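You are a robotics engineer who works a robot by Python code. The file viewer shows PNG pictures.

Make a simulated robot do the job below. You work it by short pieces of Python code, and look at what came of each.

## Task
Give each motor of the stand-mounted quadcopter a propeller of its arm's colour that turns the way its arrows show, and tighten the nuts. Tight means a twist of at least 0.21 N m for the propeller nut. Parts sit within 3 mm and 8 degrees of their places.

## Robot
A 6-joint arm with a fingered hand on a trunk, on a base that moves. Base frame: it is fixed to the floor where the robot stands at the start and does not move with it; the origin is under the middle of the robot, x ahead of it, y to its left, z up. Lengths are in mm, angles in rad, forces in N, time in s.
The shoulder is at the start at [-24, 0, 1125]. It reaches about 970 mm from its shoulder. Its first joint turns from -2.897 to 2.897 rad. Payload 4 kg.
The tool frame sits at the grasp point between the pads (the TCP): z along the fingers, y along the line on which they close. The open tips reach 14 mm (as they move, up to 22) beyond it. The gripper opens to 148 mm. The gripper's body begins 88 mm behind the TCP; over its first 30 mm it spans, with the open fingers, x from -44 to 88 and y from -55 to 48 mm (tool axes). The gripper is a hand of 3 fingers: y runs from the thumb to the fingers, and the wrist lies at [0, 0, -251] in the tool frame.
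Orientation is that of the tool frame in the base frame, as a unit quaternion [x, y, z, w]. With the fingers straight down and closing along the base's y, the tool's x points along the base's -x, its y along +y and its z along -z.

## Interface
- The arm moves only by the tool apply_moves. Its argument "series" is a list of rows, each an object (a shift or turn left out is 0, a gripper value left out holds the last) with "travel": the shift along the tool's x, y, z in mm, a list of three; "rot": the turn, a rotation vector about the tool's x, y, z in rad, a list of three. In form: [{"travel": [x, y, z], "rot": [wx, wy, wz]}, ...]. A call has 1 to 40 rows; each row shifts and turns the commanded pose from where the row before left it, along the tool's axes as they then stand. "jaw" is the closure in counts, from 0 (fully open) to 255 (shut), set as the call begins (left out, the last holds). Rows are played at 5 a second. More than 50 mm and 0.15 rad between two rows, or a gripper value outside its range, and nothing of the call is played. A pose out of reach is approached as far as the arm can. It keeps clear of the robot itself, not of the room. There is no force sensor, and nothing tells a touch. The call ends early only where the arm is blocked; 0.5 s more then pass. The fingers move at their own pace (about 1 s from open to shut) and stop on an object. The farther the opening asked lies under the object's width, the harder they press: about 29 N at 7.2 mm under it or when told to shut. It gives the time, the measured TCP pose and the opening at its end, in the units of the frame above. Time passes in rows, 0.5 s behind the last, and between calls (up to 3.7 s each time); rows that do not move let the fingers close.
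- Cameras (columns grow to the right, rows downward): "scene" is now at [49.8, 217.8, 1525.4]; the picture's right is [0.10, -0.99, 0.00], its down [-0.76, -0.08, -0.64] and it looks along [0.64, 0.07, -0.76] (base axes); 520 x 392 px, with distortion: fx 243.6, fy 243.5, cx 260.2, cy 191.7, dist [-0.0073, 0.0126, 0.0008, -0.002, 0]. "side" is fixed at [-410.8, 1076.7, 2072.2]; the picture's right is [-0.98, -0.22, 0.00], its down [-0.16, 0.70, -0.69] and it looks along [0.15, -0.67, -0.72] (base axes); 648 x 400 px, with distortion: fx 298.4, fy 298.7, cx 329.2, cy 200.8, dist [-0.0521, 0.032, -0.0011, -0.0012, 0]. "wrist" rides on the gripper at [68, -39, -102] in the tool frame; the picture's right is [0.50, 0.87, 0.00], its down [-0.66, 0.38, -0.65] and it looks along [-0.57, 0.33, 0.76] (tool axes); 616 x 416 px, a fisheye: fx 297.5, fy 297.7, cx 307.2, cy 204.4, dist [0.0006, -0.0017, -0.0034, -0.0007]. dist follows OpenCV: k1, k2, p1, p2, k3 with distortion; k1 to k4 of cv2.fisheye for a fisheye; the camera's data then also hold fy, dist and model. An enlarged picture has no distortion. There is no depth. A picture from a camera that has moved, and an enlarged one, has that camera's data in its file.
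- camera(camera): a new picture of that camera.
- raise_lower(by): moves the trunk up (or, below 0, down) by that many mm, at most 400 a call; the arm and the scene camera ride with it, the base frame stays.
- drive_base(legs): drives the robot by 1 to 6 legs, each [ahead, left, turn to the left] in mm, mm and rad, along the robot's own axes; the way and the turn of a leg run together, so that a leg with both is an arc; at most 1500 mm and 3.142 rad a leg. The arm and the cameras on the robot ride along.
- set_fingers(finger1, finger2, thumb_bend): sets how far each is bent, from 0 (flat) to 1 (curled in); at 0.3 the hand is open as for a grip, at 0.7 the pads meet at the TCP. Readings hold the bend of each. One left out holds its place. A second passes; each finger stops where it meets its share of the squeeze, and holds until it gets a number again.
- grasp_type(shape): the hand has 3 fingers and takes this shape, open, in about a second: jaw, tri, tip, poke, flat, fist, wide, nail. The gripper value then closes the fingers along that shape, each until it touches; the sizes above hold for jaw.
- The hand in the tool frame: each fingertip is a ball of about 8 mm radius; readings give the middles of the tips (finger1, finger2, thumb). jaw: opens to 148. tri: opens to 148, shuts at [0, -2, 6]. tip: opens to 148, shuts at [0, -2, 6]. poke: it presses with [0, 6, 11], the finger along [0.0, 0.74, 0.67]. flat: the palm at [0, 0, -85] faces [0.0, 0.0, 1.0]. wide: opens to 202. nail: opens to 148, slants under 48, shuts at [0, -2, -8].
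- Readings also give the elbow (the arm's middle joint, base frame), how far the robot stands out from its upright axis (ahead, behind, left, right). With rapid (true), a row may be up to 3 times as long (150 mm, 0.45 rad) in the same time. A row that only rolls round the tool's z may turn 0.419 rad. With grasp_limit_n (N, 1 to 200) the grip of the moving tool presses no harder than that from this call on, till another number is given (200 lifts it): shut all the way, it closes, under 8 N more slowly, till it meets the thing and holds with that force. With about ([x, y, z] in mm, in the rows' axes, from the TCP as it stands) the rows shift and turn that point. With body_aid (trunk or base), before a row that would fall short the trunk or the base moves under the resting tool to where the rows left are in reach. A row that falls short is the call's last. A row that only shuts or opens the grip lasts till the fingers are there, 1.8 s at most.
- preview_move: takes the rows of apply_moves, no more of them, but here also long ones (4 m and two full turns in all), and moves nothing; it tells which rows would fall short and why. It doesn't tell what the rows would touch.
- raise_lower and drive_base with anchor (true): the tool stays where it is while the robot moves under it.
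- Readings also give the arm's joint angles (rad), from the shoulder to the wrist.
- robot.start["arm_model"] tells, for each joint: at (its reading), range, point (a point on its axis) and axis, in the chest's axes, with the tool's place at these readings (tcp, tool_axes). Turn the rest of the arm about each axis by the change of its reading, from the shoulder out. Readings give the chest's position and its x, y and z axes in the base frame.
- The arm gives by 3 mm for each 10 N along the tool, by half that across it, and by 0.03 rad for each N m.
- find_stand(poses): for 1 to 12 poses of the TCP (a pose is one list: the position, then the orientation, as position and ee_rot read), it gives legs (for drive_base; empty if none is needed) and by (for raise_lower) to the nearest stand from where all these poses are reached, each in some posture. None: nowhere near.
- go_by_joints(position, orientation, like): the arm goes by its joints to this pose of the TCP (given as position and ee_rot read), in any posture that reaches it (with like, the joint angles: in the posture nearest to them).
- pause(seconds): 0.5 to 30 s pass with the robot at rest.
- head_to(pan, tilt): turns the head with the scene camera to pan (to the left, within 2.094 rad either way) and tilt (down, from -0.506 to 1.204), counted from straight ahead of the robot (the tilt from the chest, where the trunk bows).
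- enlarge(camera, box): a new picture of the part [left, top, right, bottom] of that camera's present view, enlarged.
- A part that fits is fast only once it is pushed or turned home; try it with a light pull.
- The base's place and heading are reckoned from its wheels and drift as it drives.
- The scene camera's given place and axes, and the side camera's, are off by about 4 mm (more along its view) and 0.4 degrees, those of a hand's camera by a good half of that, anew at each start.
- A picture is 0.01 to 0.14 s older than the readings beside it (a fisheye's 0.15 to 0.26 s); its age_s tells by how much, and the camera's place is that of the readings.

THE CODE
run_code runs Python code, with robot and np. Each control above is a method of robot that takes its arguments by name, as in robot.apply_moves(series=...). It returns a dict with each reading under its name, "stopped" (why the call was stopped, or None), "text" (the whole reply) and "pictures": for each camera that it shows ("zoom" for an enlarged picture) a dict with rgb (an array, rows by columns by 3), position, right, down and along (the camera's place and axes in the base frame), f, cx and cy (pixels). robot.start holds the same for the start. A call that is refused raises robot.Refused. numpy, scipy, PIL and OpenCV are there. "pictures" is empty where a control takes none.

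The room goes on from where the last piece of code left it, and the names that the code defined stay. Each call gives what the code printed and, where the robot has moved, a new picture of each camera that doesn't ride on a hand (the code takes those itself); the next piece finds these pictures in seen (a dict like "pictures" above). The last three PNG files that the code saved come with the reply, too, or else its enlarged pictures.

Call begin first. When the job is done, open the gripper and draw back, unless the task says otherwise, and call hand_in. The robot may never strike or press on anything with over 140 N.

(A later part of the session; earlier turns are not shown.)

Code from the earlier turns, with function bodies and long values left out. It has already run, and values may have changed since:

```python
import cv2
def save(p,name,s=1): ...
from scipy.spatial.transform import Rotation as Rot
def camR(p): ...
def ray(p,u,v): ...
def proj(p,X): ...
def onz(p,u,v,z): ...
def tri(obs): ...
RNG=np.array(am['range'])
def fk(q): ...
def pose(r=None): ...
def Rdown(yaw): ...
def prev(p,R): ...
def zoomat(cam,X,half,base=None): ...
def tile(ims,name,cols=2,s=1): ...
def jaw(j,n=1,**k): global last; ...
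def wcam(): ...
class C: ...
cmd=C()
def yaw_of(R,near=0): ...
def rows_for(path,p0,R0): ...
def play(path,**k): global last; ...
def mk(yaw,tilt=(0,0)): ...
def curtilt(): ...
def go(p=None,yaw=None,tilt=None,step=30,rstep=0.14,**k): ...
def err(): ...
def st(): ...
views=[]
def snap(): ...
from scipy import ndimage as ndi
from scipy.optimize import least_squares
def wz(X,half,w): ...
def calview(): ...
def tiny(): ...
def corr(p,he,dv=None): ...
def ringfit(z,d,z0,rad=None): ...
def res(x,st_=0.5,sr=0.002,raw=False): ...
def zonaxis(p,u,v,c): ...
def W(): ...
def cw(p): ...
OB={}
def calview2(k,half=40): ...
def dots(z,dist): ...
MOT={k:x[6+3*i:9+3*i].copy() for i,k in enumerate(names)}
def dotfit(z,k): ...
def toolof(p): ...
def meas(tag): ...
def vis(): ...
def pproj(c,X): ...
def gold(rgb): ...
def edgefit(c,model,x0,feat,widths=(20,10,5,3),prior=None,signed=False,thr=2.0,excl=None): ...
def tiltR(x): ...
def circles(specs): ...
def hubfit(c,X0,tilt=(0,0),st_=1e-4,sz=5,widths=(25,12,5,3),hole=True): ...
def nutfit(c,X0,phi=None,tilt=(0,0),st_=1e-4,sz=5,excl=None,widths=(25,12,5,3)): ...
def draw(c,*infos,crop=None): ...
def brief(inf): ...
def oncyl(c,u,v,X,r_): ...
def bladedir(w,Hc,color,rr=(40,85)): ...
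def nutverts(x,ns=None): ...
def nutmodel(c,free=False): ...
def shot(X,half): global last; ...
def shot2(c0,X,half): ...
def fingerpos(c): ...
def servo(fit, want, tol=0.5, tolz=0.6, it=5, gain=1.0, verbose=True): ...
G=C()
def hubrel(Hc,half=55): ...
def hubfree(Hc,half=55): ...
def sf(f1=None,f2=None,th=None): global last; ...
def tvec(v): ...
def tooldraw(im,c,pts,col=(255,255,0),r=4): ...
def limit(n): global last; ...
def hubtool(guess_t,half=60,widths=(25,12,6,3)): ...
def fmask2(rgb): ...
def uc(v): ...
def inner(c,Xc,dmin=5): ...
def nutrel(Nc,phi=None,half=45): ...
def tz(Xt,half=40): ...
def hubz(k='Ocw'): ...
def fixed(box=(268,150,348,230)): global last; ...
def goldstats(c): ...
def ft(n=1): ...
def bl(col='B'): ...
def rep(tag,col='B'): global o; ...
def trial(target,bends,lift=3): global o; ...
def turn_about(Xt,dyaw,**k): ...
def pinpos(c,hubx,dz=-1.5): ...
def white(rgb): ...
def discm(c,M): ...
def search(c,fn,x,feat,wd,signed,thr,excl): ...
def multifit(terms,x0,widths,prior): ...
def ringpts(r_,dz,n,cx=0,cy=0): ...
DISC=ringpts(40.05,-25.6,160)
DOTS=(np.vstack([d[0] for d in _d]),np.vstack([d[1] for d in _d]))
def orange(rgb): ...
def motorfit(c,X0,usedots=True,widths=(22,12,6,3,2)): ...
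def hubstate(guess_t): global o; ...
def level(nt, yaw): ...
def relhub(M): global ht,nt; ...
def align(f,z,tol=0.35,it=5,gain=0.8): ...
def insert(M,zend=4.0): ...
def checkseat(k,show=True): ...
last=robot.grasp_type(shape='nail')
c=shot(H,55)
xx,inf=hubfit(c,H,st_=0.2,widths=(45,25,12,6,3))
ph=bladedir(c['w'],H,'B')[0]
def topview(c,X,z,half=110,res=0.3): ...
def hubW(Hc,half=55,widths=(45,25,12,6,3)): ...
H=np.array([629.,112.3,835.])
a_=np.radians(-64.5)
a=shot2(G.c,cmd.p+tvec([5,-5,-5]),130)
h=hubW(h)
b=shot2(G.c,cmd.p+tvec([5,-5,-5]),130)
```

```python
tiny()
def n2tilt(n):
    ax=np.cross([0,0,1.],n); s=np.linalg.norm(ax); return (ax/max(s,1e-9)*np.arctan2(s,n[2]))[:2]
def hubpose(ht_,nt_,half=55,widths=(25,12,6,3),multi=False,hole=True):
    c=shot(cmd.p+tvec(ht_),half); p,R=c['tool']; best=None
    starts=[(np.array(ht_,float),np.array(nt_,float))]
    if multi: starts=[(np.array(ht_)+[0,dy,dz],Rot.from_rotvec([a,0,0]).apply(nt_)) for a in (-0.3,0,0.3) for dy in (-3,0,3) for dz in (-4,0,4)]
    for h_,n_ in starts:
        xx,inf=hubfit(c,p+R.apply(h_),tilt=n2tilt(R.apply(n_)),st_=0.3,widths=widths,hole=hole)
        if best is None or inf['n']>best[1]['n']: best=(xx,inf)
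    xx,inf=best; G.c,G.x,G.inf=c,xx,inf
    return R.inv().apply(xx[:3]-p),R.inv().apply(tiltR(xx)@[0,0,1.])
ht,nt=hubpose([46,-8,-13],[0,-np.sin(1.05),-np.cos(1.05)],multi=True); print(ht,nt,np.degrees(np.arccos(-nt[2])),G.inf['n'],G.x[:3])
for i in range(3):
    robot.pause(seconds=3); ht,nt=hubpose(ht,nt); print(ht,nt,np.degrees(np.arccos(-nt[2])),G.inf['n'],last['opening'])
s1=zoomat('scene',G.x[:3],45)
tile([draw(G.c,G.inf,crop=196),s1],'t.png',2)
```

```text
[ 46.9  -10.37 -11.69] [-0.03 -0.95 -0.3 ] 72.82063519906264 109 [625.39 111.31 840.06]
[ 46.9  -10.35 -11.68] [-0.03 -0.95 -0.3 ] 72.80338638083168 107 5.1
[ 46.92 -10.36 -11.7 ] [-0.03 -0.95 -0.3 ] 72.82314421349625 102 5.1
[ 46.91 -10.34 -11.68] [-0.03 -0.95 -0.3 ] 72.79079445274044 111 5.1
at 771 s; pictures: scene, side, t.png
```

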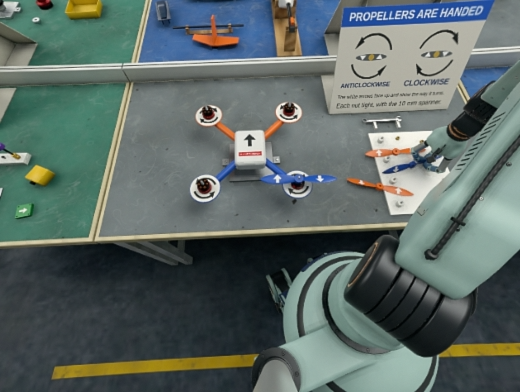

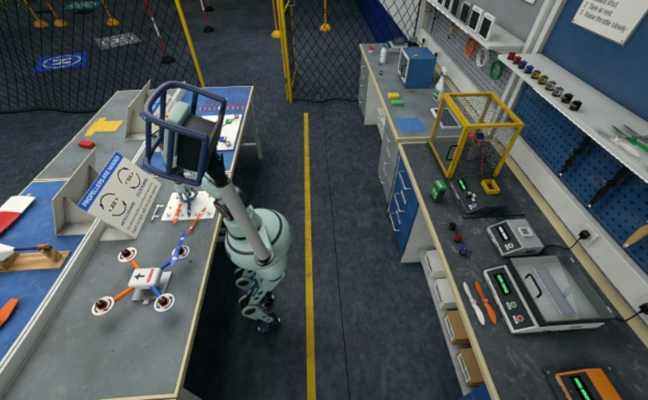

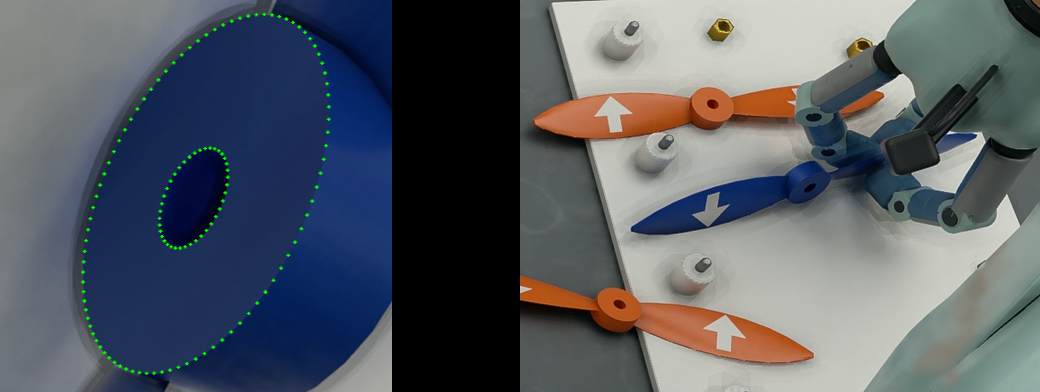

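```python
tiny()
def hp(tag='',**k):
    global ht,nt
    ht,nt=hubpose(ht,nt,**k); print(tag,ht,nt.round(3),'roll %.1f'%np.degrees(np.arccos(-nt[2])),G.inf['n'],'open',last['opening'],'hubz %.1f'%G.x[2])
for dz in (3,4):
    go(cmd.p+[0,0,dz]); hp('up')
robot.pause(seconds=5); hp('later')
def Rlevel(nt_,az):
    # orientation with nt_ pointing up and the fingers (tool z) heading along azimuth az
    zt=np.array([0,0,1.]); f=zt-(zt@nt_)*nt_; f/=np.linalg.norm(f); A=np.c_[f,np.cross(nt_,f),nt_]
    fw=np.array([np.cos(az),np.sin(az),0]); B_=np.c_[fw,np.cross([0,0,1.],fw),[0,0,1.]]; return Rot.from_matrix(B_@A.T)
def ik(p,R,seeds=None):
    cp=np.array(last['chest position']);CA=np.array(last['chest axes']).T; pc=CA.T@(p-cp); Rc=CA.T@R.as_matrix(); sols=[]
    idx=[0,1,3,4,5,6]
    for s in (seeds or [np.array(last['joint angles'])]):
        def f(v):
            q=np.zeros(7);q[idx]=v;a,b=fk(q);return np.r_[a-pc,200*Rot.from_matrix(b@Rc.T).as_rotvec()]
        so=least_squares(f,np.clip(s[idx],RNG[idx,0]+1e-3,RNG[idx,1]-1e-3),bounds=(RNG[idx,0],RNG[idx,1])); q=np.zeros(7);q[idx]=so.x; sols.append((np.linalg.norm(so.fun),q))
    return sols
sd=[np.array([0,0.3,0,1.9,a,b,c_]) for a in (-1.5,0,1.5) for b in (-1,1) for c_ in (-1.5,1.5)]
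for az in range(-180,180,30):
    R=Rlevel(nt,np.radians(az)); p=MOT['RL']+[0,0,25]-R.apply([60,-10,-12]); s=[q for e,q in ik(p,R,sd) if e<1]
    u=[]; [u.append(q) for q in s if not any(np.abs(q-v).max()<0.05 for v in u)]
    print(az,p.round(0),[list(q[[0,1,3,4,5,6]].round(2).tolist()) for q in u])
```

```text
up [ 47.02 -10.11 -10.37] [-0.02 -0.96 -0.29] roll 72.9 119 open 5.0 hubz 842.9
up [ 47.01 -10.09 -10.29] [-0.02 -0.96 -0.29] roll 72.9 104 open 5.0 hubz 845.8
later [ 47.03 -10.1  -10.32] [-0.02 -0.96 -0.29] roll 72.9 100 open 5.0 hubz 845.7
-180 [374. 635. 944.] [[-0.12, 0.85, 1.66, -2.49, -1.66, -2.8], [-0.12, 0.85, 1.66, 0.65, 1.66, 0.34]]
-150 [405. 638. 944.] [[-0.27, 1.02, 1.26, -2.82, -1.97, -2.86], [-0.27, 1.02, 1.26, 0.32, 1.97, 0.28]]
-120 [430. 657. 944.] []
-90 [443. 686. 944.] []
-60 [439. 717. 944.] [[-0.81, 1.11, 1.12, -0.78, 1.95, -0.46], [-0.81, 1.11, 1.12, 2.36, -1.95, 2.68]]
-30 [420. 742. 944.] [[-0.97, 0.97, 1.5, -1.06, 1.66, -0.45], [-0.97, 0.97, 1.5, 2.08, -1.66, 2.69]]
0 [391. 755. 944.] [[-1.09, 0.83, 1.91, -1.43, 1.43, -0.31], [-1.09, 0.83, 1.91, 1.71, -1.43, 2.84]]
30 [360. 751. 944.] [[-1.12, 0.74, 2.32, -1.96, 1.37, -0.06]]
60 [335. 733. 944.] []
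90 [322. 704. 944.] []
120 [326. 672. 944.] [[-0.04, 0.65, 2.46, 1.7, 1.28, -0.09]]
150 [345. 647. 944.] [[-0.02, 0.71, 2.08, -2.08, -1.37, -2.92], [-0.02, 0.71, 2.08, 1.07, 1.37, 0.22]]
at 778 s; pictures: scene, side, t.png
```

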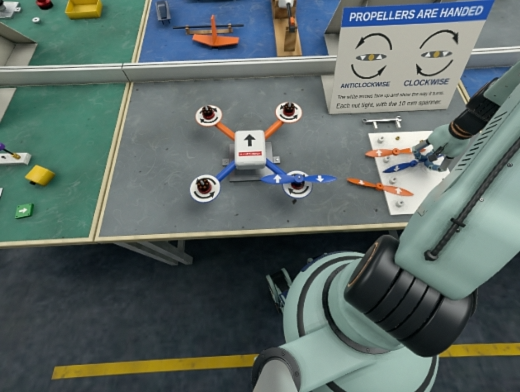

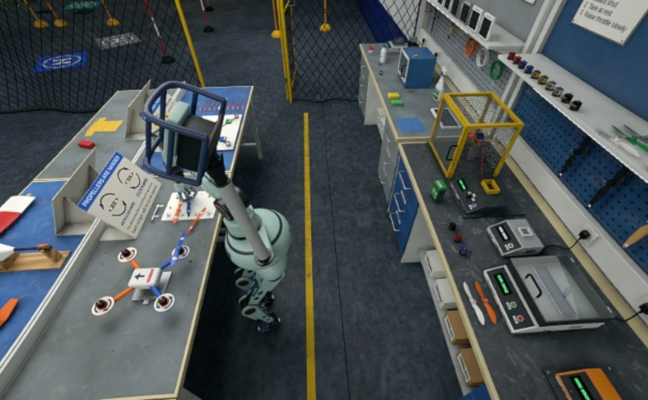

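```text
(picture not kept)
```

```python
tiny()
print('label',tri([(cw(views[1]),329,128),(cw(views[5]),312,71),(cw(views[3]),879-616,556-416)]))
for k in ('FL','FR'):
  for az in range(-180,180,20):
    R=Rlevel(nt,np.radians(az)); p=MOT[k]+[0,0,25]-R.apply([60,-10,-12]); s=[q for e,q in ik(p,R,sd[::3]) if e<1 and q[5]>0]
    u=[]; [u.append(q) for q in s if not any(np.abs(q-v).max()<0.05 for v in u)]
    if u: print(k,az,p.round(0),'wrist',(p+R.apply([0,0,-251])).round(0),[list(q[[0,1,3,4,5,6]].round(2).tolist()) for q in u])
```

```text
label (array([510.82, 601.51, 912.02]), array([1.  , 1.02, 0.57]))
FL -20 [652. 816. 944.] wrist [ 426.  898. 1017.] [[-0.64, 1.1, 1.11, -1.42, 1.41, -0.82]]
FL 0 [632. 822. 944.] wrist [ 392.  822. 1017.] [[-0.65, 0.92, 1.53, -1.74, 1.2, -0.59]]
FL 20 [611. 822. 944.] wrist [ 385.  740. 1017.] [[-0.6, 0.8, 1.85, -2.19, 1.09, -0.34]]
FL 40 [591. 814. 944.] wrist [ 407.  660. 1017.] [[-0.48, 0.73, 2.07, -2.74, 1.09, -0.13]]
FL 80 [565. 781. 944.] wrist [ 523.  545. 1017.] [[-0.09, 0.7, 2.12, 2.36, 1.13, 0.15]]
FL 100 [562. 761. 944.] wrist [ 604.  524. 1017.] [[0.05, 0.76, 1.93, 1.81, 1.18, 0.35]]
FL 120 [566. 740. 944.] wrist [ 686.  532. 1017.] [[0.11, 0.86, 1.64, 1.38, 1.35, 0.54]]
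FL 140 [577. 722. 944.] wrist [ 761.  568. 1017.] [[0.11, 1.02, 1.25, 1.08, 1.62, 0.68]]
FL 160 [594. 709. 944.] wrist [ 819.  627. 1017.] [[0.08, 1.28, 0.65, 0.92, 2.01, 0.83]]
FR -80 [751. 524. 943.] wrist [ 710.  760. 1017.] [[-0.17, 1.23, 0.78, -1.01, 1.86, -0.81]]
FR -60 [747. 545. 943.] wrist [ 627.  752. 1017.] [[-0.25, 1.03, 1.23, -1.18, 1.57, -0.69]]
FR -40 [736. 563. 943.] wrist [ 552.  717. 1017.] [[-0.31, 0.88, 1.59, -1.43, 1.35, -0.54]]
FR -20 [720. 576. 943.] wrist [ 494.  658. 1017.] [[-0.32, 0.77, 1.91, -1.8, 1.22, -0.33]]
FR 0 [700. 582. 943.] wrist [ 460.  582. 1017.] [[-0.27, 0.69, 2.18, -2.26, 1.21, -0.12]]
FR 20 [678. 582. 943.] wrist [ 453.  500. 1017.] [[-0.12, 0.66, 2.38, -2.8, 1.3, 0.01]]
FR 80 [633. 541. 943.] wrist [ 591.  305. 1017.] [[0.53, 0.71, 2.18, 1.76, 1.31, 0.17]]
FR 100 [630. 520. 943.] wrist [ 672.  284. 1017.] [[0.58, 0.78, 1.91, 1.33, 1.41, 0.34]]
FR 120 [634. 500. 943.] wrist [ 754.  292. 1017.] [[0.57, 0.9, 1.59, 1.02, 1.61, 0.45]]
FR 140 [645. 482. 943.] wrist [ 829.  327. 1017.] [[0.51, 1.04, 1.22, 0.79, 1.87, 0.5]]
at 778 s; pictures: t.png
```

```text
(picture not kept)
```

```python
tiny()
print(cmd.p); go(cmd.p+[0,0,-6],step=3); hp('down'); go(cmd.p+[0,0,-1.2]); hp('down')
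jaw(237); hp('eased',multi=True)
for i in range(3):
    go(cmd.p+tvec([-5,0,0]),step=2.5); ht=ht+[4,0,0]; hp('slid',widths=(45,25,12,6,3))
tile([G.c['w']],'t.png',1)
```

```text
[654.69  74.7  837.2 ]
down [ 46.97 -10.1  -10.93] [-0.02 -0.95 -0.29] roll 72.9 107 open 5.0 hubz 841.5
down [ 46.93 -10.07 -11.31] [-0.02 -0.95 -0.3 ] roll 72.8 104 open 4.5 hubz 839.9
eased [ 47.08  -6.71 -10.14] [ 0.02 -0.79 -0.61] roll 52.4 108 open 10.4 hubz 838.7
slid [ 51.42  -6.12 -10.38] [ 0.02 -0.78 -0.63] roll 50.9 48 open 10.4 hubz 840.3
slid [ 55.83  -6.12 -10.19] [ 0.01 -0.77 -0.64] roll 50.5 59 open 10.4 hubz 840.0
slid [59.1  -6.56 -9.8 ] [-0.   -0.74 -0.67] roll 48.0 60 open 10.5 hubz 840.2
at 787 s; pictures: scene, side, t.png
```

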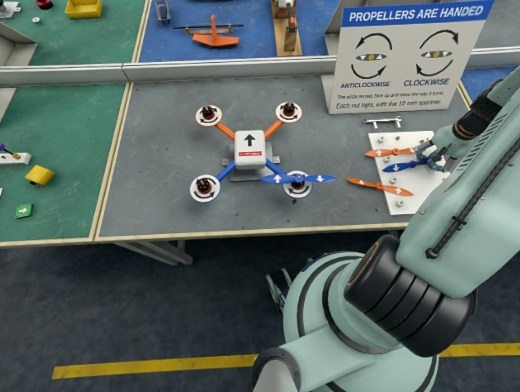

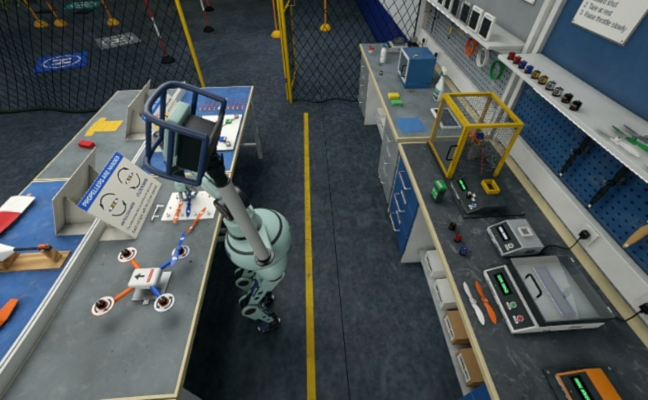

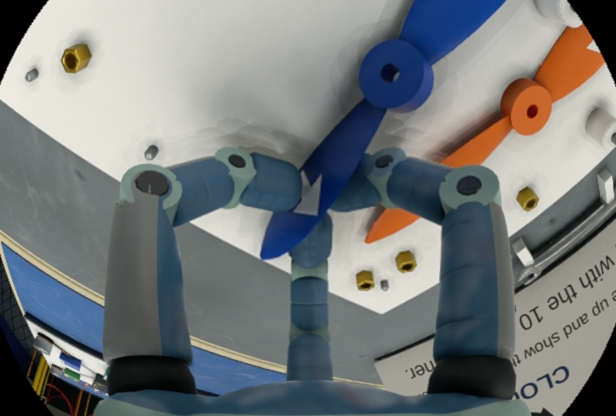

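```python
tiny()
jaw(255,grasp_limit_n=5); robot.pause(seconds=2); ht=np.array([59,-10,-11.5]); nt=np.array([0,-0.955,-0.296]); hp('closed',half=68,multi=True)
for dz in (3,4):
    go(cmd.p+[0,0,dz]); hp('up',half=68)
for i in range(2): robot.pause(seconds=5); hp('later',half=68)
```

```text
closed [59.09 -8.92 -9.97] [-0.02 -0.96 -0.29] roll 73.1 112 open 2.6 hubz 840.3
up [59.13 -9.1  -8.83] [-0.01 -0.96 -0.29] roll 73.2 111 open 2.6 hubz 840.9
up [59.07 -8.8  -8.13] [-0.01 -0.96 -0.28] roll 73.5 112 open 2.5 hubz 844.5
later [59.07 -8.8  -8.11] [-0.01 -0.96 -0.28] roll 73.5 115 open 2.5 hubz 844.5
later [59.04 -8.57 -8.01] [-0.01 -0.96 -0.28] roll 73.4 112 open 1.6 hubz 844.3
at 803 s; pictures: scene, side, t.png
```

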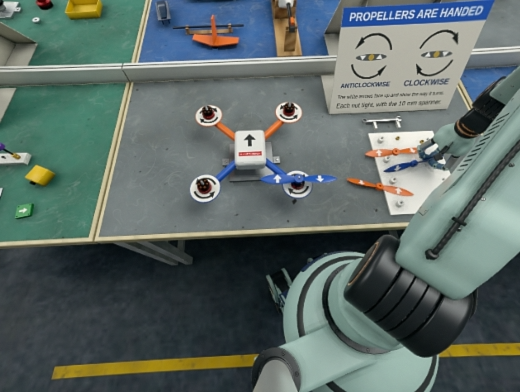

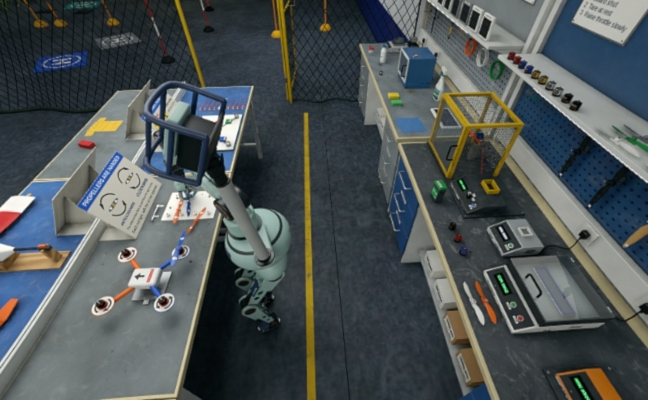

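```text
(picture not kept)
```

```python
tiny()
from scipy.spatial.transform import Slerp
def pathR(p,R,step=15,rstep=0.08,p0=None,R0=None):
    p0=cmd.p if p0 is None else p0; R0=cmd.R if R0 is None else R0
    p=np.array(p,float); n=int(max(1,np.ceil(np.linalg.norm(p-p0)/step),np.ceil((R0.inv()*R).magnitude()/rstep)))
    sl=Slerp([0,1],Rot.concatenate([R0,R])); return [(p0+(p-p0)*i/n,sl(i/n)) for i in range(1,n+1)]
def goR(p=None,R=None,step=15,rstep=0.08,**k):
    return play(pathR(cmd.p if p is None else p,cmd.R if R is None else R,step,rstep),**k)
def prevpath(path): return robot.preview_move(series=rows_for(path,cmd.p,cmd.R))['text'].split('\n')[0]
go(cmd.p+[0,0,45],step=8); hp('up',half=68)
go([630,280,900],step=15); hp('over table',half=68); 
go([590,400,1000],np.radians(-10),step=15,rstep=0.08); hp('high',half=68)
go([470,700,1020],np.radians(50),step=18,rstep=0.08); hp('near RL',half=68); st()
R=Rlevel(nt,np.radians(-40)); pT=MOT['RL']+[0,0,70]-R.apply(ht); print(pT,prevpath(pathR(pT,R)))
```

```text
up [ 59.14  -8.53 -10.73] [ 0.13 -0.77 -0.63] roll 51.2 20 open 1.6 hubz 892.1
over table [59.13 -8.2  -9.06] [ 0.06 -0.72 -0.69] roll 46.2 26 open 1.6 hubz 907.7
high [59.42 -9.44 -8.07] [-0.07 -0.68 -0.73] roll 43.2 21 open 1.7 hubz 1006.2
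near RL [59.59 -8.65 -8.4 ] [-0.06 -0.72 -0.69] roll 46.0 24 open 1.7 hubz 1025.9
p [ 468.8  700.2 1017.8] yaw 0.873 err [-1.2  0.2 -2.2] mrad [ 6.2 -3.7 -1.7] open 1.7 q6 -1.382 chest z 1130.2
[423.91 738.53 992.22] every row is in reach
at 817 s; pictures: scene, side, t.png
```

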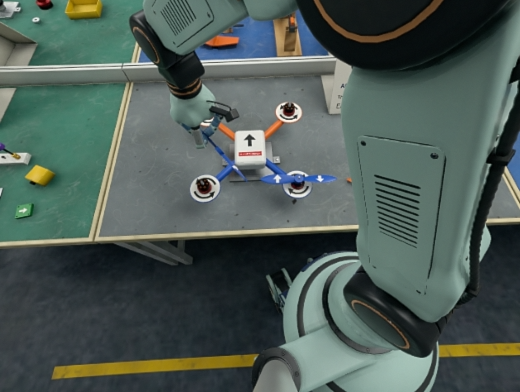

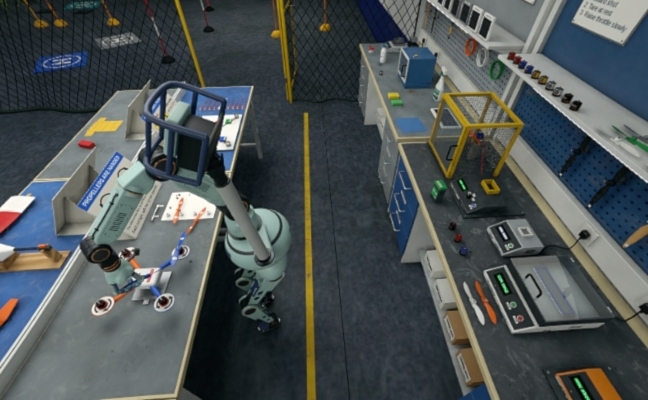

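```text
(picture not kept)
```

```python
tiny()
ht=np.array([59,-8.6,-6]); nt=np.array([0,-0.96,-0.28]); hp('refit',half=75,multi=True,widths=(45,25,12,6,3))
tile([draw(G.c,G.inf,crop=208),G.c['w']],'t.png',2)
```

```text
refit [ 58.7  -11.65  -4.85] [-0.05 -0.95 -0.3 ] roll 72.8 98 open 1.7 hubz 1022.3
at 817 s; pictures: scene, side, t.png
```

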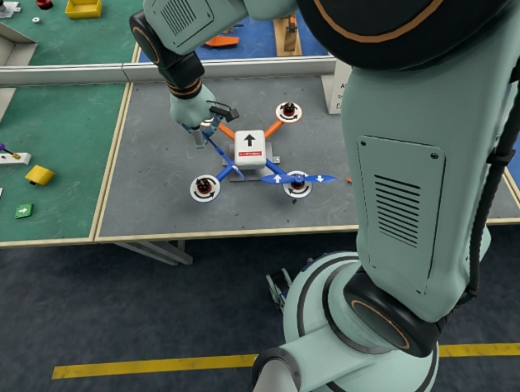

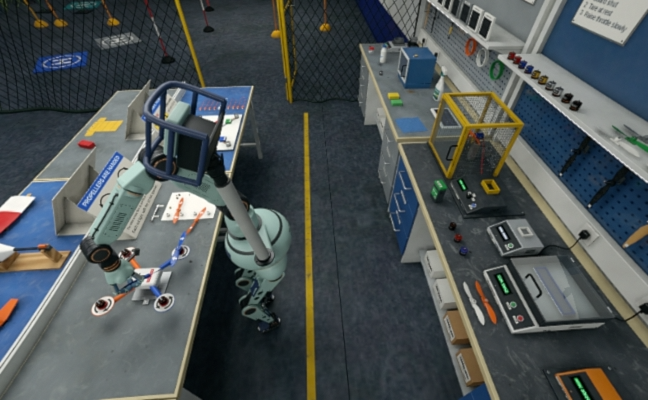

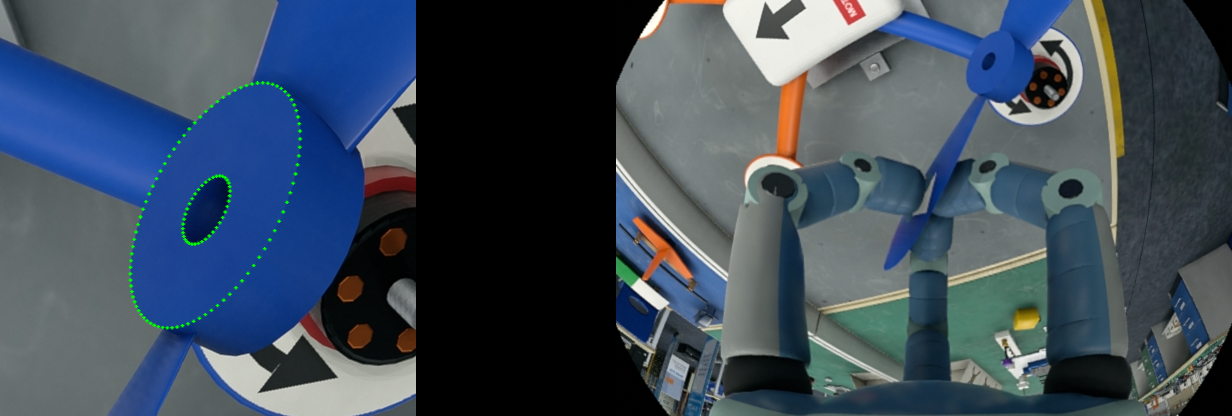

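```python
tiny()
def hpr(tag='',half=75):
    global ht,nt
    h0,n0=ht.copy(),nt.copy(); ht,nt=hubpose(h0,n0,half=half,widths=(20,10,5,3))
    if G.inf['n']<75: ht,nt=hubpose(h0,n0,half=half,multi=True,widths=(45,25,12,6,3))
    if tag is not None: print(tag,ht,nt.round(3),G.inf['n'],'open',last['opening'],'tiltW',np.degrees(G.x[3:5]))
    assert G.inf['n']>60
AZ=np.radians(-40); M=MOT['RL']
R=Rlevel(nt,AZ); pT=M+[0,0,75]-R.apply(ht); path=pathR(pT,R,rstep=0.06); print(prevpath(path)); 
play(path[:len(path)//2]); hpr('half'); play(path[len(path)//2:]); hpr('tilted'); print(last['joint angles'],err())
c=shot2(G.c,M-[0,0,15],110)
tile([G.c['w'],c],'t.png',2,0.85)
```

```text
every row is in reach
half [ 58.8  -10.32  -3.41] [-0.02 -0.95 -0.3 ] 103 open 1.7 tiltW [23.84 27.4 ]
tilted [58.84 -9.4  -3.11] [-0.   -0.95 -0.3 ] 112 open 1.7 tiltW [ 1.99 -2.07]
[-0.939, 0.927, 0.0, 1.386, -0.958, 1.808, -0.49] (array([-1.78, -0.3 , -1.78]), array([-4.13, -4.11, -3.73]))
at 823 s; pictures: scene, side, t.png
```

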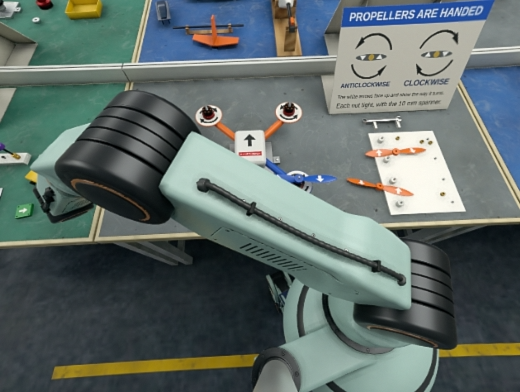

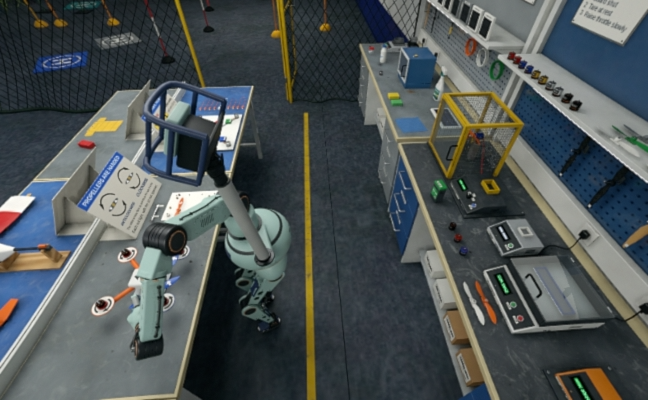

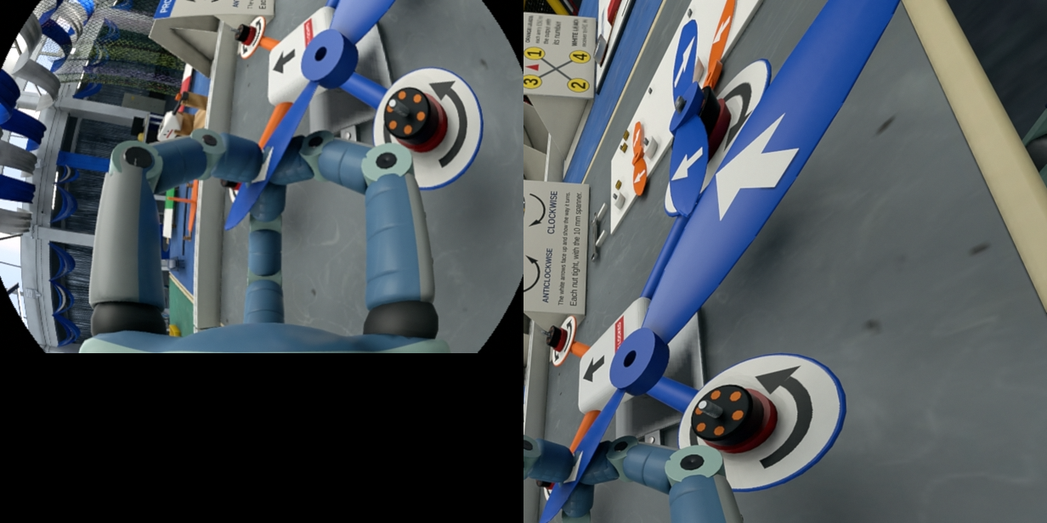

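```python
tiny()
def motorfit2(c0,M,verbose=False):
    ca=shot2(c0,M-[0,0,12],125); cb=shot2(c0,M+[0,0,3],60); T=[]
    T.append((ca,lambda x:(x+DISC[0],DISC[1]),white(ca['rgb']),True,6,None))
    T.append((cb,lambda x:(x+DOTS[0],DOTS[1]),orange(cb['rgb']),True,4,~(ndi.minimum_filter(cb['rgb'].max(2),9)<38)))
    pr=(np.array(M,float),np.array([10,10,10.]))
    m1,i1=multifit(T[:1],M,(22,12,6,3,2),pr); m2,i2=multifit(T[1:],m1,(20,10,5,3,2),pr); m,inf=multifit(T,(m1+m2)/2,(8,4,2),pr)
    if verbose: print('   disc',m1-m,i1['n'],'dots',m2-m,i2['n'],inf['n'])
    G.mc,G.minf,G.m=cb,i2,m; return m
def relhub2(M,verbose=False):
    hpr(None); G.hc,G.hinf=G.c,G.inf; m=motorfit2(G.c,M,verbose); nW=tiltR(G.x)@[0,0,1.]; bot=G.x[:3]-8*nW
    print('  bottom-motor',bot-m,'tilt',np.degrees(G.x[3:5]),'in hand',ht,G.hinf['n'],G.minf['n'],last['opening']); return bot-m
def alignR(f,z,tol=0.35,it=5,gain=0.8):
    r=f()
    for i in range(it):
        if np.hypot(*r[:2])<tol and abs(r[2]-z)<0.8: break
        d=np.r_[-gain*r[:2],z-r[2] if abs(r[2]-z)>=0.8 else 0]; goR(cmd.p+d,step=5); r=f()
    return r
R=Rlevel(nt,AZ); goR(M+[0,0,15+8+12]-R.apply(ht),R,step=8); r=relhub2(M,True)
r=alignR(lambda:relhub2(M,True),20,it=3)
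tile([draw(G.mc,G.minf),G.hc['w']],'t.png',2,0.85)
```

```text
disc [ 0.03 -0.03  0.01] [71] dots [-1.02  0.49  1.14] [20] [79, 12]
  bottom-motor [-2.33 -1.77 24.26] tilt [ 0.06 -0.41] in hand [58.83 -9.4  -3.11] 115 [20] 1.7
   disc [ 0.02 -0.02  0.02] [70] dots [-0.57  0.28  0.61] [18] [78, 21]
  bottom-motor [-2.39 -1.74 24.42] tilt [ 0.05 -0.36] in hand [58.84 -9.39 -3.14] 118 [18] 1.7
   disc [-0.02  0.1   0.24] [93] dots [-0.01  0.17 -0.22] [20] [68, 11]
  bottom-motor [-0.71  0.42 20.55] tilt [-0.16 -0.34] in hand [58.83 -9.38 -3.14] 122 [20] 1.7
   disc [-0.03  0.08  0.23] [93] dots [ 0.17  0.01 -0.48] [21] [71, 10]
  bottom-motor [-0.71  0.39 20.44] tilt [ 0.11 -0.23] in hand [58.83 -9.33 -3.08] 120 [21] 1.7
   disc [0.   0.   0.06] [89] dots [ 0.2   0.06 -0.45] [25] [64, 11]
  bottom-motor [ 0.57 -0.48 20.32] tilt [ 0.17 -0.18] in hand [58.84 -9.31 -3.03] 122 [25] 1.7
at 829 s; pictures: scene, side, t.png
```

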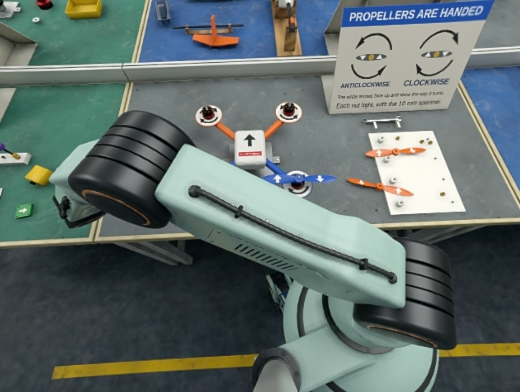

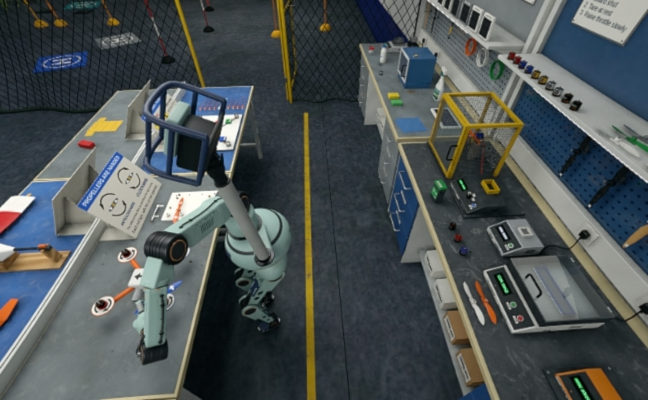

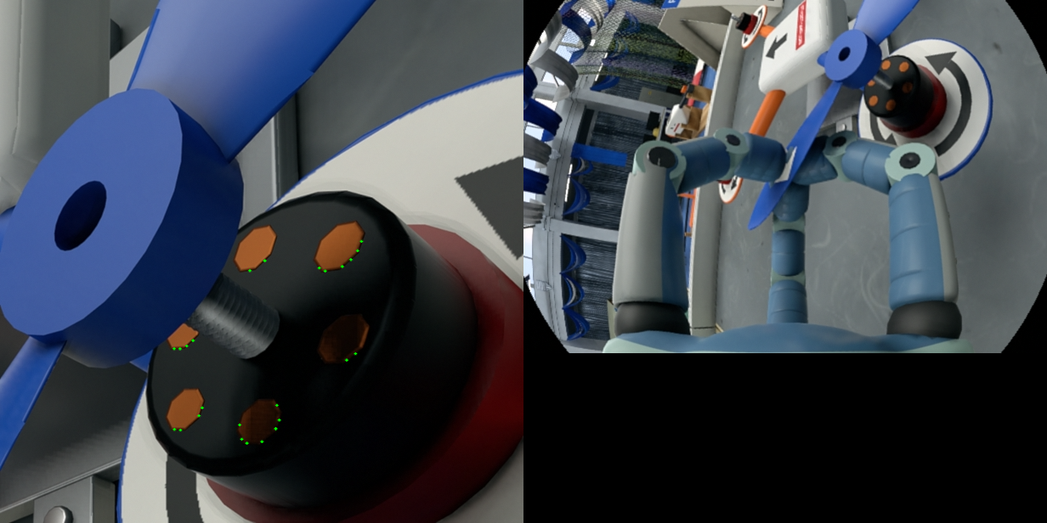

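```python
tiny()
r=alignR(lambda:relhub2(M),16.5,tol=0.55,it=6,gain=0.6)
def insert2(M,zend=8.0):
    h0=ht.copy(); r=relhub2(M)
    while r[2]>zend:
        lat=-0.5*r[:2] if np.hypot(*r[:2])>0.6 else np.zeros(2)
        goR(cmd.p+np.r_[lat,-1.2]); r=relhub2(M)
        if np.linalg.norm(ht-h0)>1.8 or np.degrees(np.linalg.norm(G.x[3:5]))>3: print('shifted'); return r
    return r
r=insert2(M,9)
tile([draw(G.hc,G.hinf)],'t.png',1,0.8)
```

```text
bottom-motor [ 0.56 -0.49 20.33] tilt [ 0.17 -0.18] in hand [58.83 -9.32 -3.04] 120 [19] 1.7
  bottom-motor [ 0.51 -0.39 16.37] tilt [ 0.09 -0.22] in hand [58.84 -9.32 -3.02] 120 [19] 1.7
  bottom-motor [ 0.19  0.53 16.4 ] tilt [ 0.25 -0.24] in hand [58.84 -9.31 -3.08] 116 [17] 1.7
  bottom-motor [-0.18 -0.26 15.75] tilt [ 0.19 -0.24] in hand [58.84 -9.3  -3.06] 121 [19] 1.7
  bottom-motor [-0.16 -0.31 15.66] tilt [ 0.21 -0.25] in hand [58.84 -9.31 -3.07] 122 [19] 1.7
  bottom-motor [-0.26 -0.21 15.22] tilt [-0.05  0.25] in hand [58.79 -9.77 -3.33] 124 [15] 1.7
  bottom-motor [-0.21 -0.21 13.36] tilt [ 0.33 -0.25] in hand [58.85 -9.12 -3.11] 123 [13] 1.7
  bottom-motor [-0.31 -0.21 12.39] tilt [ 0.45 -0.31] in hand [58.86 -9.08 -3.15] 118 [16] 1.7
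  bottom-motor [ 0.23 -0.18 10.93] tilt [ 0.41 -0.3 ] in hand [58.86 -9.1  -3.09] 117 [19] 1.7
  bottom-motor [ 0.17 -0.13  9.9 ] tilt [ 0.44 -0.36] in hand [58.86 -9.08 -3.14] 119 [14] 1.7
  bottom-motor [ 0.2  -0.1   8.94] tilt [ 0.39 -0.3 ] in hand [58.86 -9.09 -3.12] 122 [11] 1.7
at 839 s; pictures: scene, side, t.png
```

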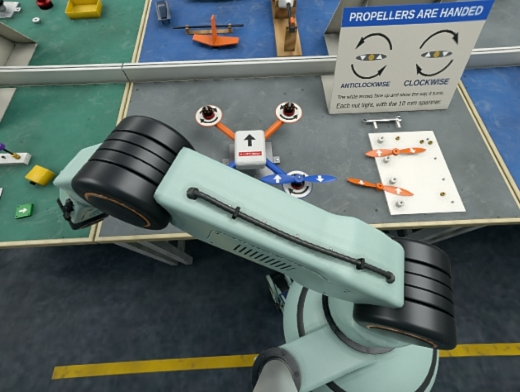

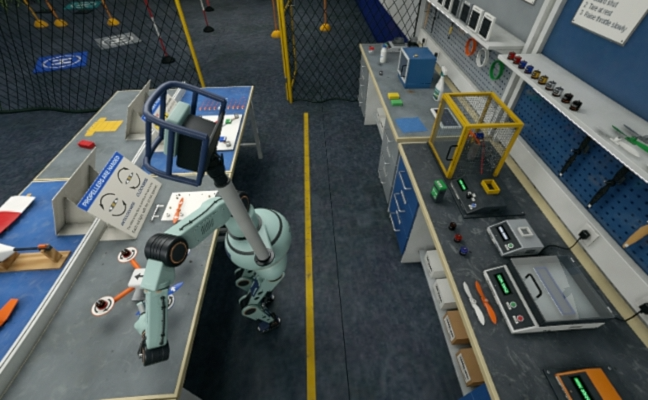

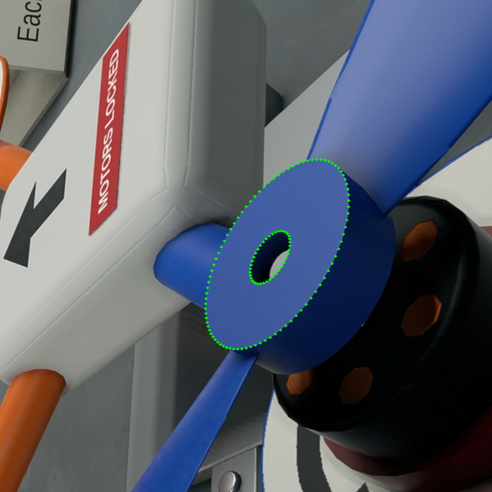

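```python
tiny()
goR(cmd.p+[0,0,-1.5]); goR(cmd.p+[0,0,-1.5]); jaw(228)
back=-np.array([np.cos(AZ),np.sin(AZ),0]); goR(cmd.p+back*30,step=4)
def seated(M):
    c=shot(M+[0,0,8],60); xx,inf=hubfit(c,M+[0,0,8],st_=0.1,hole=False,sz=3,widths=(40,20,10,5,3)); m=motorfit2(c,M)
    print('hub top - motor',xx[:3]-m,'tilt',np.degrees(xx[3:5]),inf['n']); return c,inf
goR(cmd.p+back*10+[0,0,30],step=10); c,inf=seated(M)
tile([draw(c,inf),c['w']],'t.png',2,0.8)
```

```text
hub top - motor [-0.58  0.63  9.  ] tilt [ 0.08 -0.17] 79
at 845 s; pictures: scene, side, t.png
```

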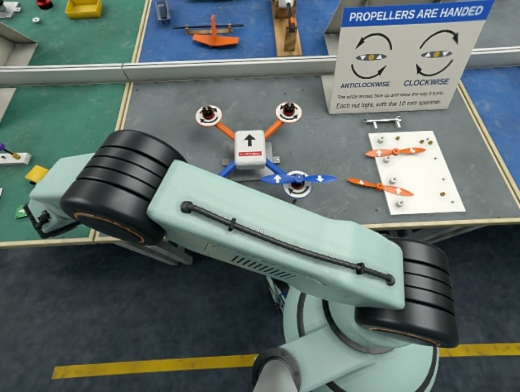

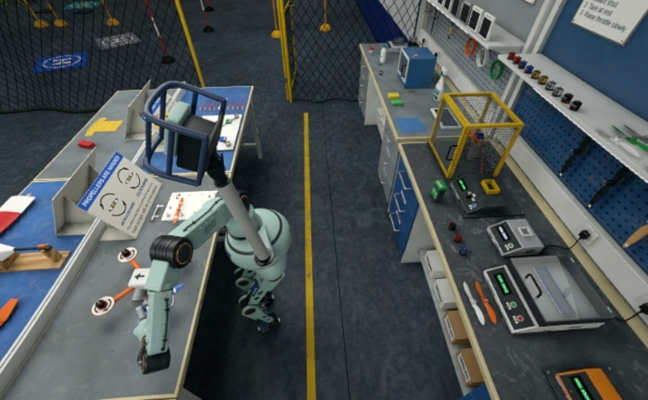

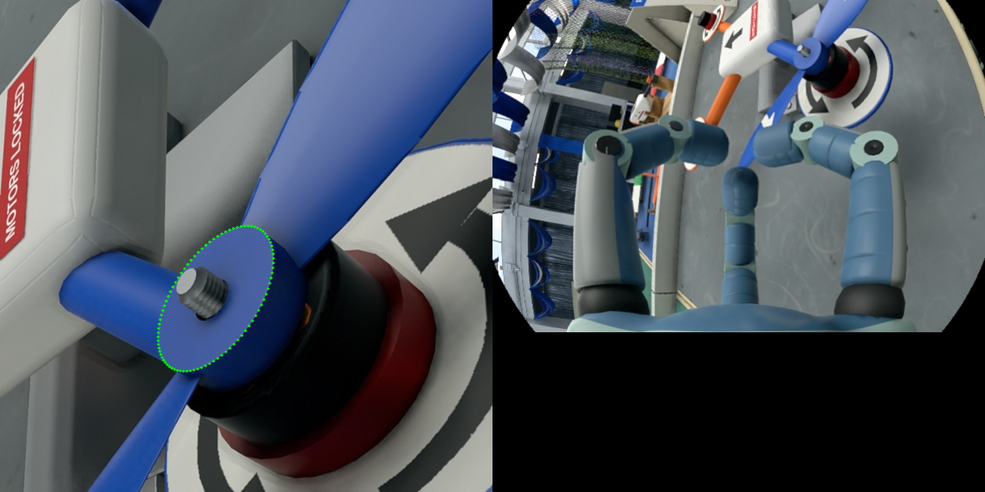

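```python
tiny()
goR(cmd.p+[0,0,45],step=15); path=pathR([470,700,1030],Rdown(np.radians(50)),step=25,rstep=0.12); print(prevpath(path)); play(path); cmd.yaw=np.radians(50); st()
go([620,330,1020],-1.0,tilt=(0,0)); jaw(175); H=OB['Ocw'].copy(); go([H[0],H[1]-30,880],np.radians(-134))
h=hubW(H); ph=bladedir(G.c['w'],h,'O')[0]; print(ph)
EX=np.array([0.5,-0.866,0]); EY=np.array([-0.866,-0.5,0])
tile([topview(cw(G.c['w']),[680,130],830,130,0.5)],'t.png',1)
```

```text
every row is in reach
p [ 468.4  697.2 1027.8] yaw 0.873 err [-1.6 -2.8 -2.2] mrad [ 0.8 -1.8  2.8] open 15.6 q6 -1.386 chest z 1130.2
  hub [673.16 160.2  834.63] tool [ 24.64 -21.2   43.7 ] tilt [-0.37 -0.51] 100 47.9 [31.74 31.92 30.6 ] [-7.3 -7.7 -7.5]
106.0
at 856 s; pictures: scene, side, t.png
```

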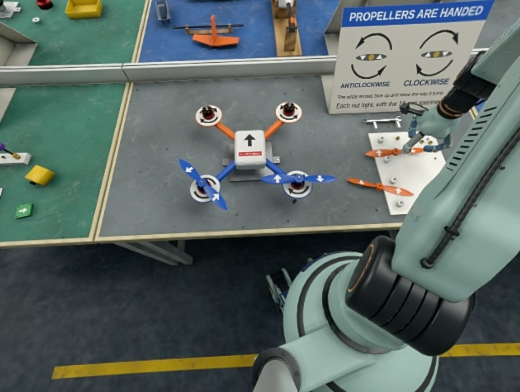

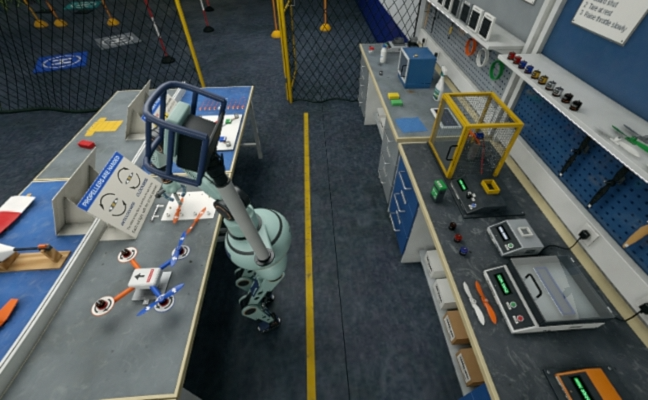

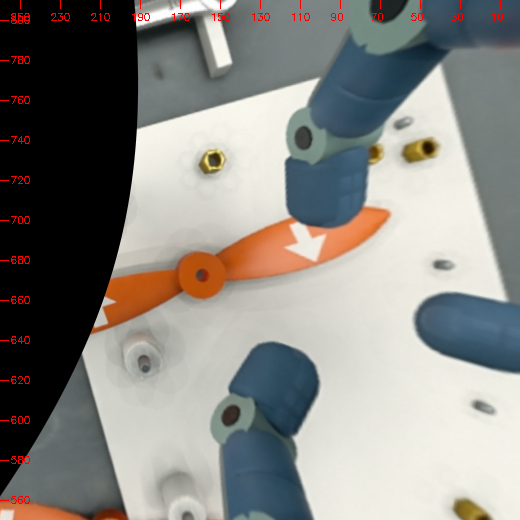

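```python
tiny()
H=np.array([673.5,159.8,835.]); go(None,np.radians(-132)); go(H-tvec(45*EX-7*EY)+[0,0,12],step=15); go([cmd.p[0],cmd.p[1],833],step=5); h=hubW(H); a=G.c['w']['rgb']
p,R=G.c['tool']; e=R.inv().apply(h-p); print(e@EX,e@EY); go(cmd.p+tvec((e@EX-45)*EX+(e@EY+7)*EY))
go([cmd.p[0],cmd.p[1],826.5],step=3); hubW(H); go(cmd.p+[0,0,-1.8]); hubW(H)
jaw(255,grasp_limit_n=5); robot.pause(seconds=1); last=robot.pause(seconds=0.5); print(last['opening'],ft().ravel()); b=wcam()['rgb']
go(cmd.p+[0,0,5.5]); last=robot.pause(seconds=3); print(last['opening'],ft().ravel()); c_=wcam()['rgb']
tile([a,b,c_],'t.png',3,0.7)
```

```text
hub [672.7  159.66 834.11] tool [ 30.9  -35.86  -1.99] tilt [-0.23 -0.19] 87 47.9 [31.74 31.92 30.6 ] [-7.3 -7.7 -7.5]
46.50762957505625 -8.82693835718258
  hub [672.82 159.54 834.2 ] tool [ 28.03 -35.98  -8.81] tilt [ 0.   -0.11] 89 48.0 [31.74 31.92 30.6 ] [-7.3 -7.7 -7.5]
  hub [672.96 159.55 834.31] tool [ 27.93 -36.08  -9.08] tilt [-0.03 -0.1 ] 92 48.3 [30.97 31.92 30.6 ] [-6.7 -7.7 -7.5]
13.5 [  9.8   6.3 -11.1  -8.9   5.4 -10.5   0.7 -12.9 -10.2]
6.5 [  9.4   5.5  -9.7  -7.2   2.9 -10.1   0.3 -11.3  -9.3]
at 868 s; pictures: scene, side, t.png
```

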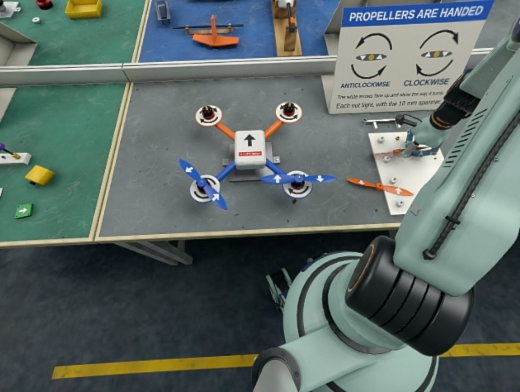

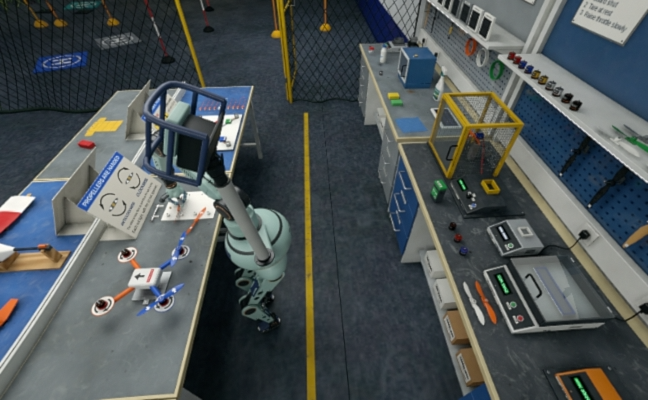

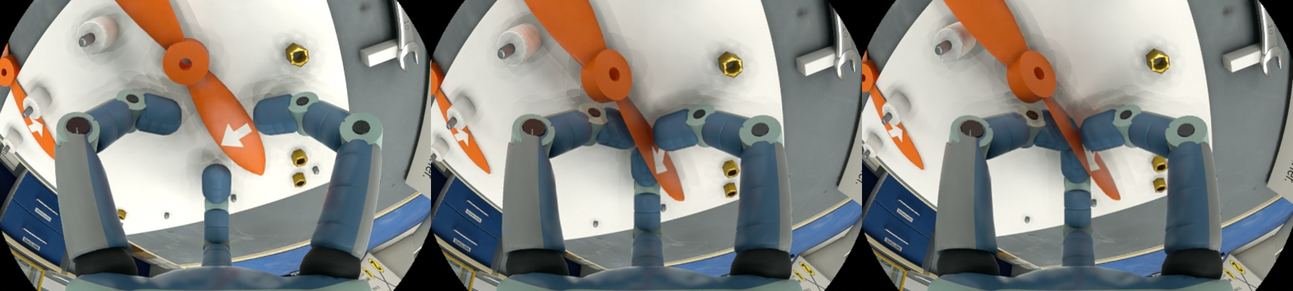

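```python
tiny()
def hubpose(ht_,nt_,half=55,widths=(25,12,6,3),multi=False,hole=True):
    c=shot(cmd.p+tvec(ht_),half); p,R=c['tool']; best=None
    starts=[(np.array(ht_,float),np.array(nt_,float))]
    if multi: starts=[(np.array(ht_)+dy*EY+[0,0,dz],Rot.from_rotvec(a*EX).apply(nt_)) for a in (-0.3,0,0.3) for dy in (-3,0,3) for dz in (-4,0,4)]
    for h_,n_ in starts:
        xx,inf=hubfit(c,p+R.apply(h_),tilt=n2tilt(R.apply(n_)),st_=0.3,widths=widths,hole=hole)
        if best is None or inf['n']>best[1]['n']: best=(xx,inf)
    xx,inf=best; G.c,G.x,G.inf=c,xx,inf
    return R.inv().apply(xx[:3]-p),R.inv().apply(tiltR(xx)@[0,0,1.])
def E(a,b,z): return a*EX+b*EY+np.array([0,0,z])
def show(tag): print(tag,np.array([ht@EX,ht@EY,ht[2]]),'n',np.array([nt@EX,nt@EY,nt[2]]),'roll %.1f'%np.degrees(np.arccos(-nt[2])),G.inf['n'],'open',last['opening'],'hubz %.1f'%G.x[2])
def hpm(tag):
    global ht,nt
    h0,n0=ht.copy(),nt.copy(); ht,nt=hubpose(h0,n0,half=72,widths=(20,10,5,3))
    if G.inf['n']<85: ht,nt=hubpose(h0,n0,half=72,multi=True,widths=(45,25,12,6,3))
    show(tag)
ht,nt=E(46,-9,-11),E(0,-0.95,-0.3); hpm('pinched')
jaw(237); ht,nt=ht+E(0,3,1),E(0,-0.79,-0.61); hpm('eased')
for i in range(3):
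    go(cmd.p+tvec(-5.2*EX),step=2.6); ht=ht+4.3*EX; hpm('slid')
jaw(255,grasp_limit_n=5); robot.pause(seconds=2); ht,nt=E(ht@EX,-9,-10.5),E(0,-0.955,-0.296); hpm('closed')
for dz in (3,5):
    go(cmd.p+[0,0,dz]); hpm('up')
for i in range(2): robot.pause(seconds=5); hpm('later')
for az in range(-60,160,20):
    R=Rlevel(nt,np.radians(az)); p=MOT['FL']+[0,0,25]-R.apply(ht); s=[q for e,q in ik(p,R,sd[::2]+sd[3::4]) if e<1 and q[5]>0]
    if s: print(az,p.round(0),'wrist',(p+R.apply([0,0,-251])).round(0),s[0][[0,1,3,4,5,6]])
```

```text
pinched [ 47.31  -6.66 -12.85] n [ 0.03 -0.95 -0.3 ] roll 72.5 116 open 6.5 hubz 842.5
eased [ 47.08  -4.52 -10.71] n [ 0.06 -0.77 -0.64] roll 50.2 107 open 10.9 hubz 840.3
slid [ 50.24  -5.14 -10.52] n [ 0.05 -0.76 -0.65] roll 49.3 111 open 10.9 hubz 839.6
slid [ 54.75  -4.97 -10.36] n [ 0.04 -0.76 -0.64] roll 49.9 97 open 10.9 hubz 839.6
slid [ 59.66  -5.44 -10.39] n [ 0.03 -0.76 -0.64] roll 49.9 102 open 10.9 hubz 840.2
closed [ 59.09 -10.07 -10.02] n [-0.04 -0.96 -0.29] roll 73.1 104 open 1.0 hubz 840.0
up [ 59.06 -10.76  -8.51] n [-0.04 -0.96 -0.29] roll 73.2 112 open 1.1 hubz 840.4
up [ 58.98 -11.1   -8.3 ] n [-0.04 -0.96 -0.28] roll 73.6 114 open 1.7 hubz 845.8
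later [ 59.22 -10.71  -7.8 ] n [-0.03 -0.96 -0.28] roll 73.8 108 open 1.6 hubz 845.3
later [ 58.98 -11.54  -8.21] n [-0.05 -0.96 -0.27] roll 74.0 104 open 1.5 hubz 845.7
-60 [574. 728. 945.] wrist [ 453.  937. 1014.] [-0.62  1.27  0.75 -1.    1.98 -2.92]
-40 [589. 713. 945.] wrist [ 404.  868. 1014.] [-0.65  1.02  1.31 -1.18  1.63 -2.78]
-20 [608. 704. 945.] wrist [ 381.  787. 1014.] [-0.64  0.87  1.69 -1.49  1.39 -2.63]
0 [628. 703. 945.] wrist [ 387.  703. 1014.] [-0.57  0.77  1.97 -1.92  1.25 -2.45]
20 [648. 708. 945.] wrist [ 422.  626. 1014.] [-0.41  0.71  2.14 -2.47  1.2  -2.29]
60 [677. 737. 945.] wrist [ 556.  528. 1014.] [-0.02  0.72  2.06  2.64  1.09 -2.04]
80 [682. 757. 945.] wrist [ 640.  520. 1014.] [ 0.09  0.8   1.82  2.1   1.08 -1.79]
100 [680. 778. 945.] wrist [ 722.  540. 1014.] [ 0.13  0.93  1.48  1.64  1.2  -1.51]
120 [672. 797. 945.] wrist [ 792.  588. 1014.] [ 0.11  1.12  1.02  1.33  1.44 -1.27]
at 891 s; pictures: scene, side, t.png
```

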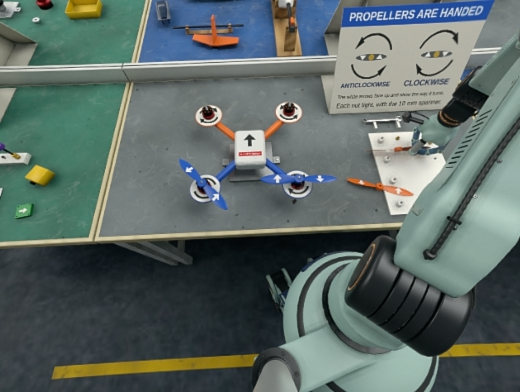

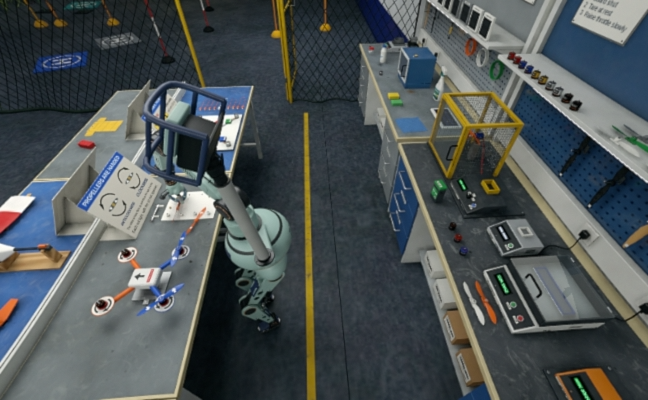

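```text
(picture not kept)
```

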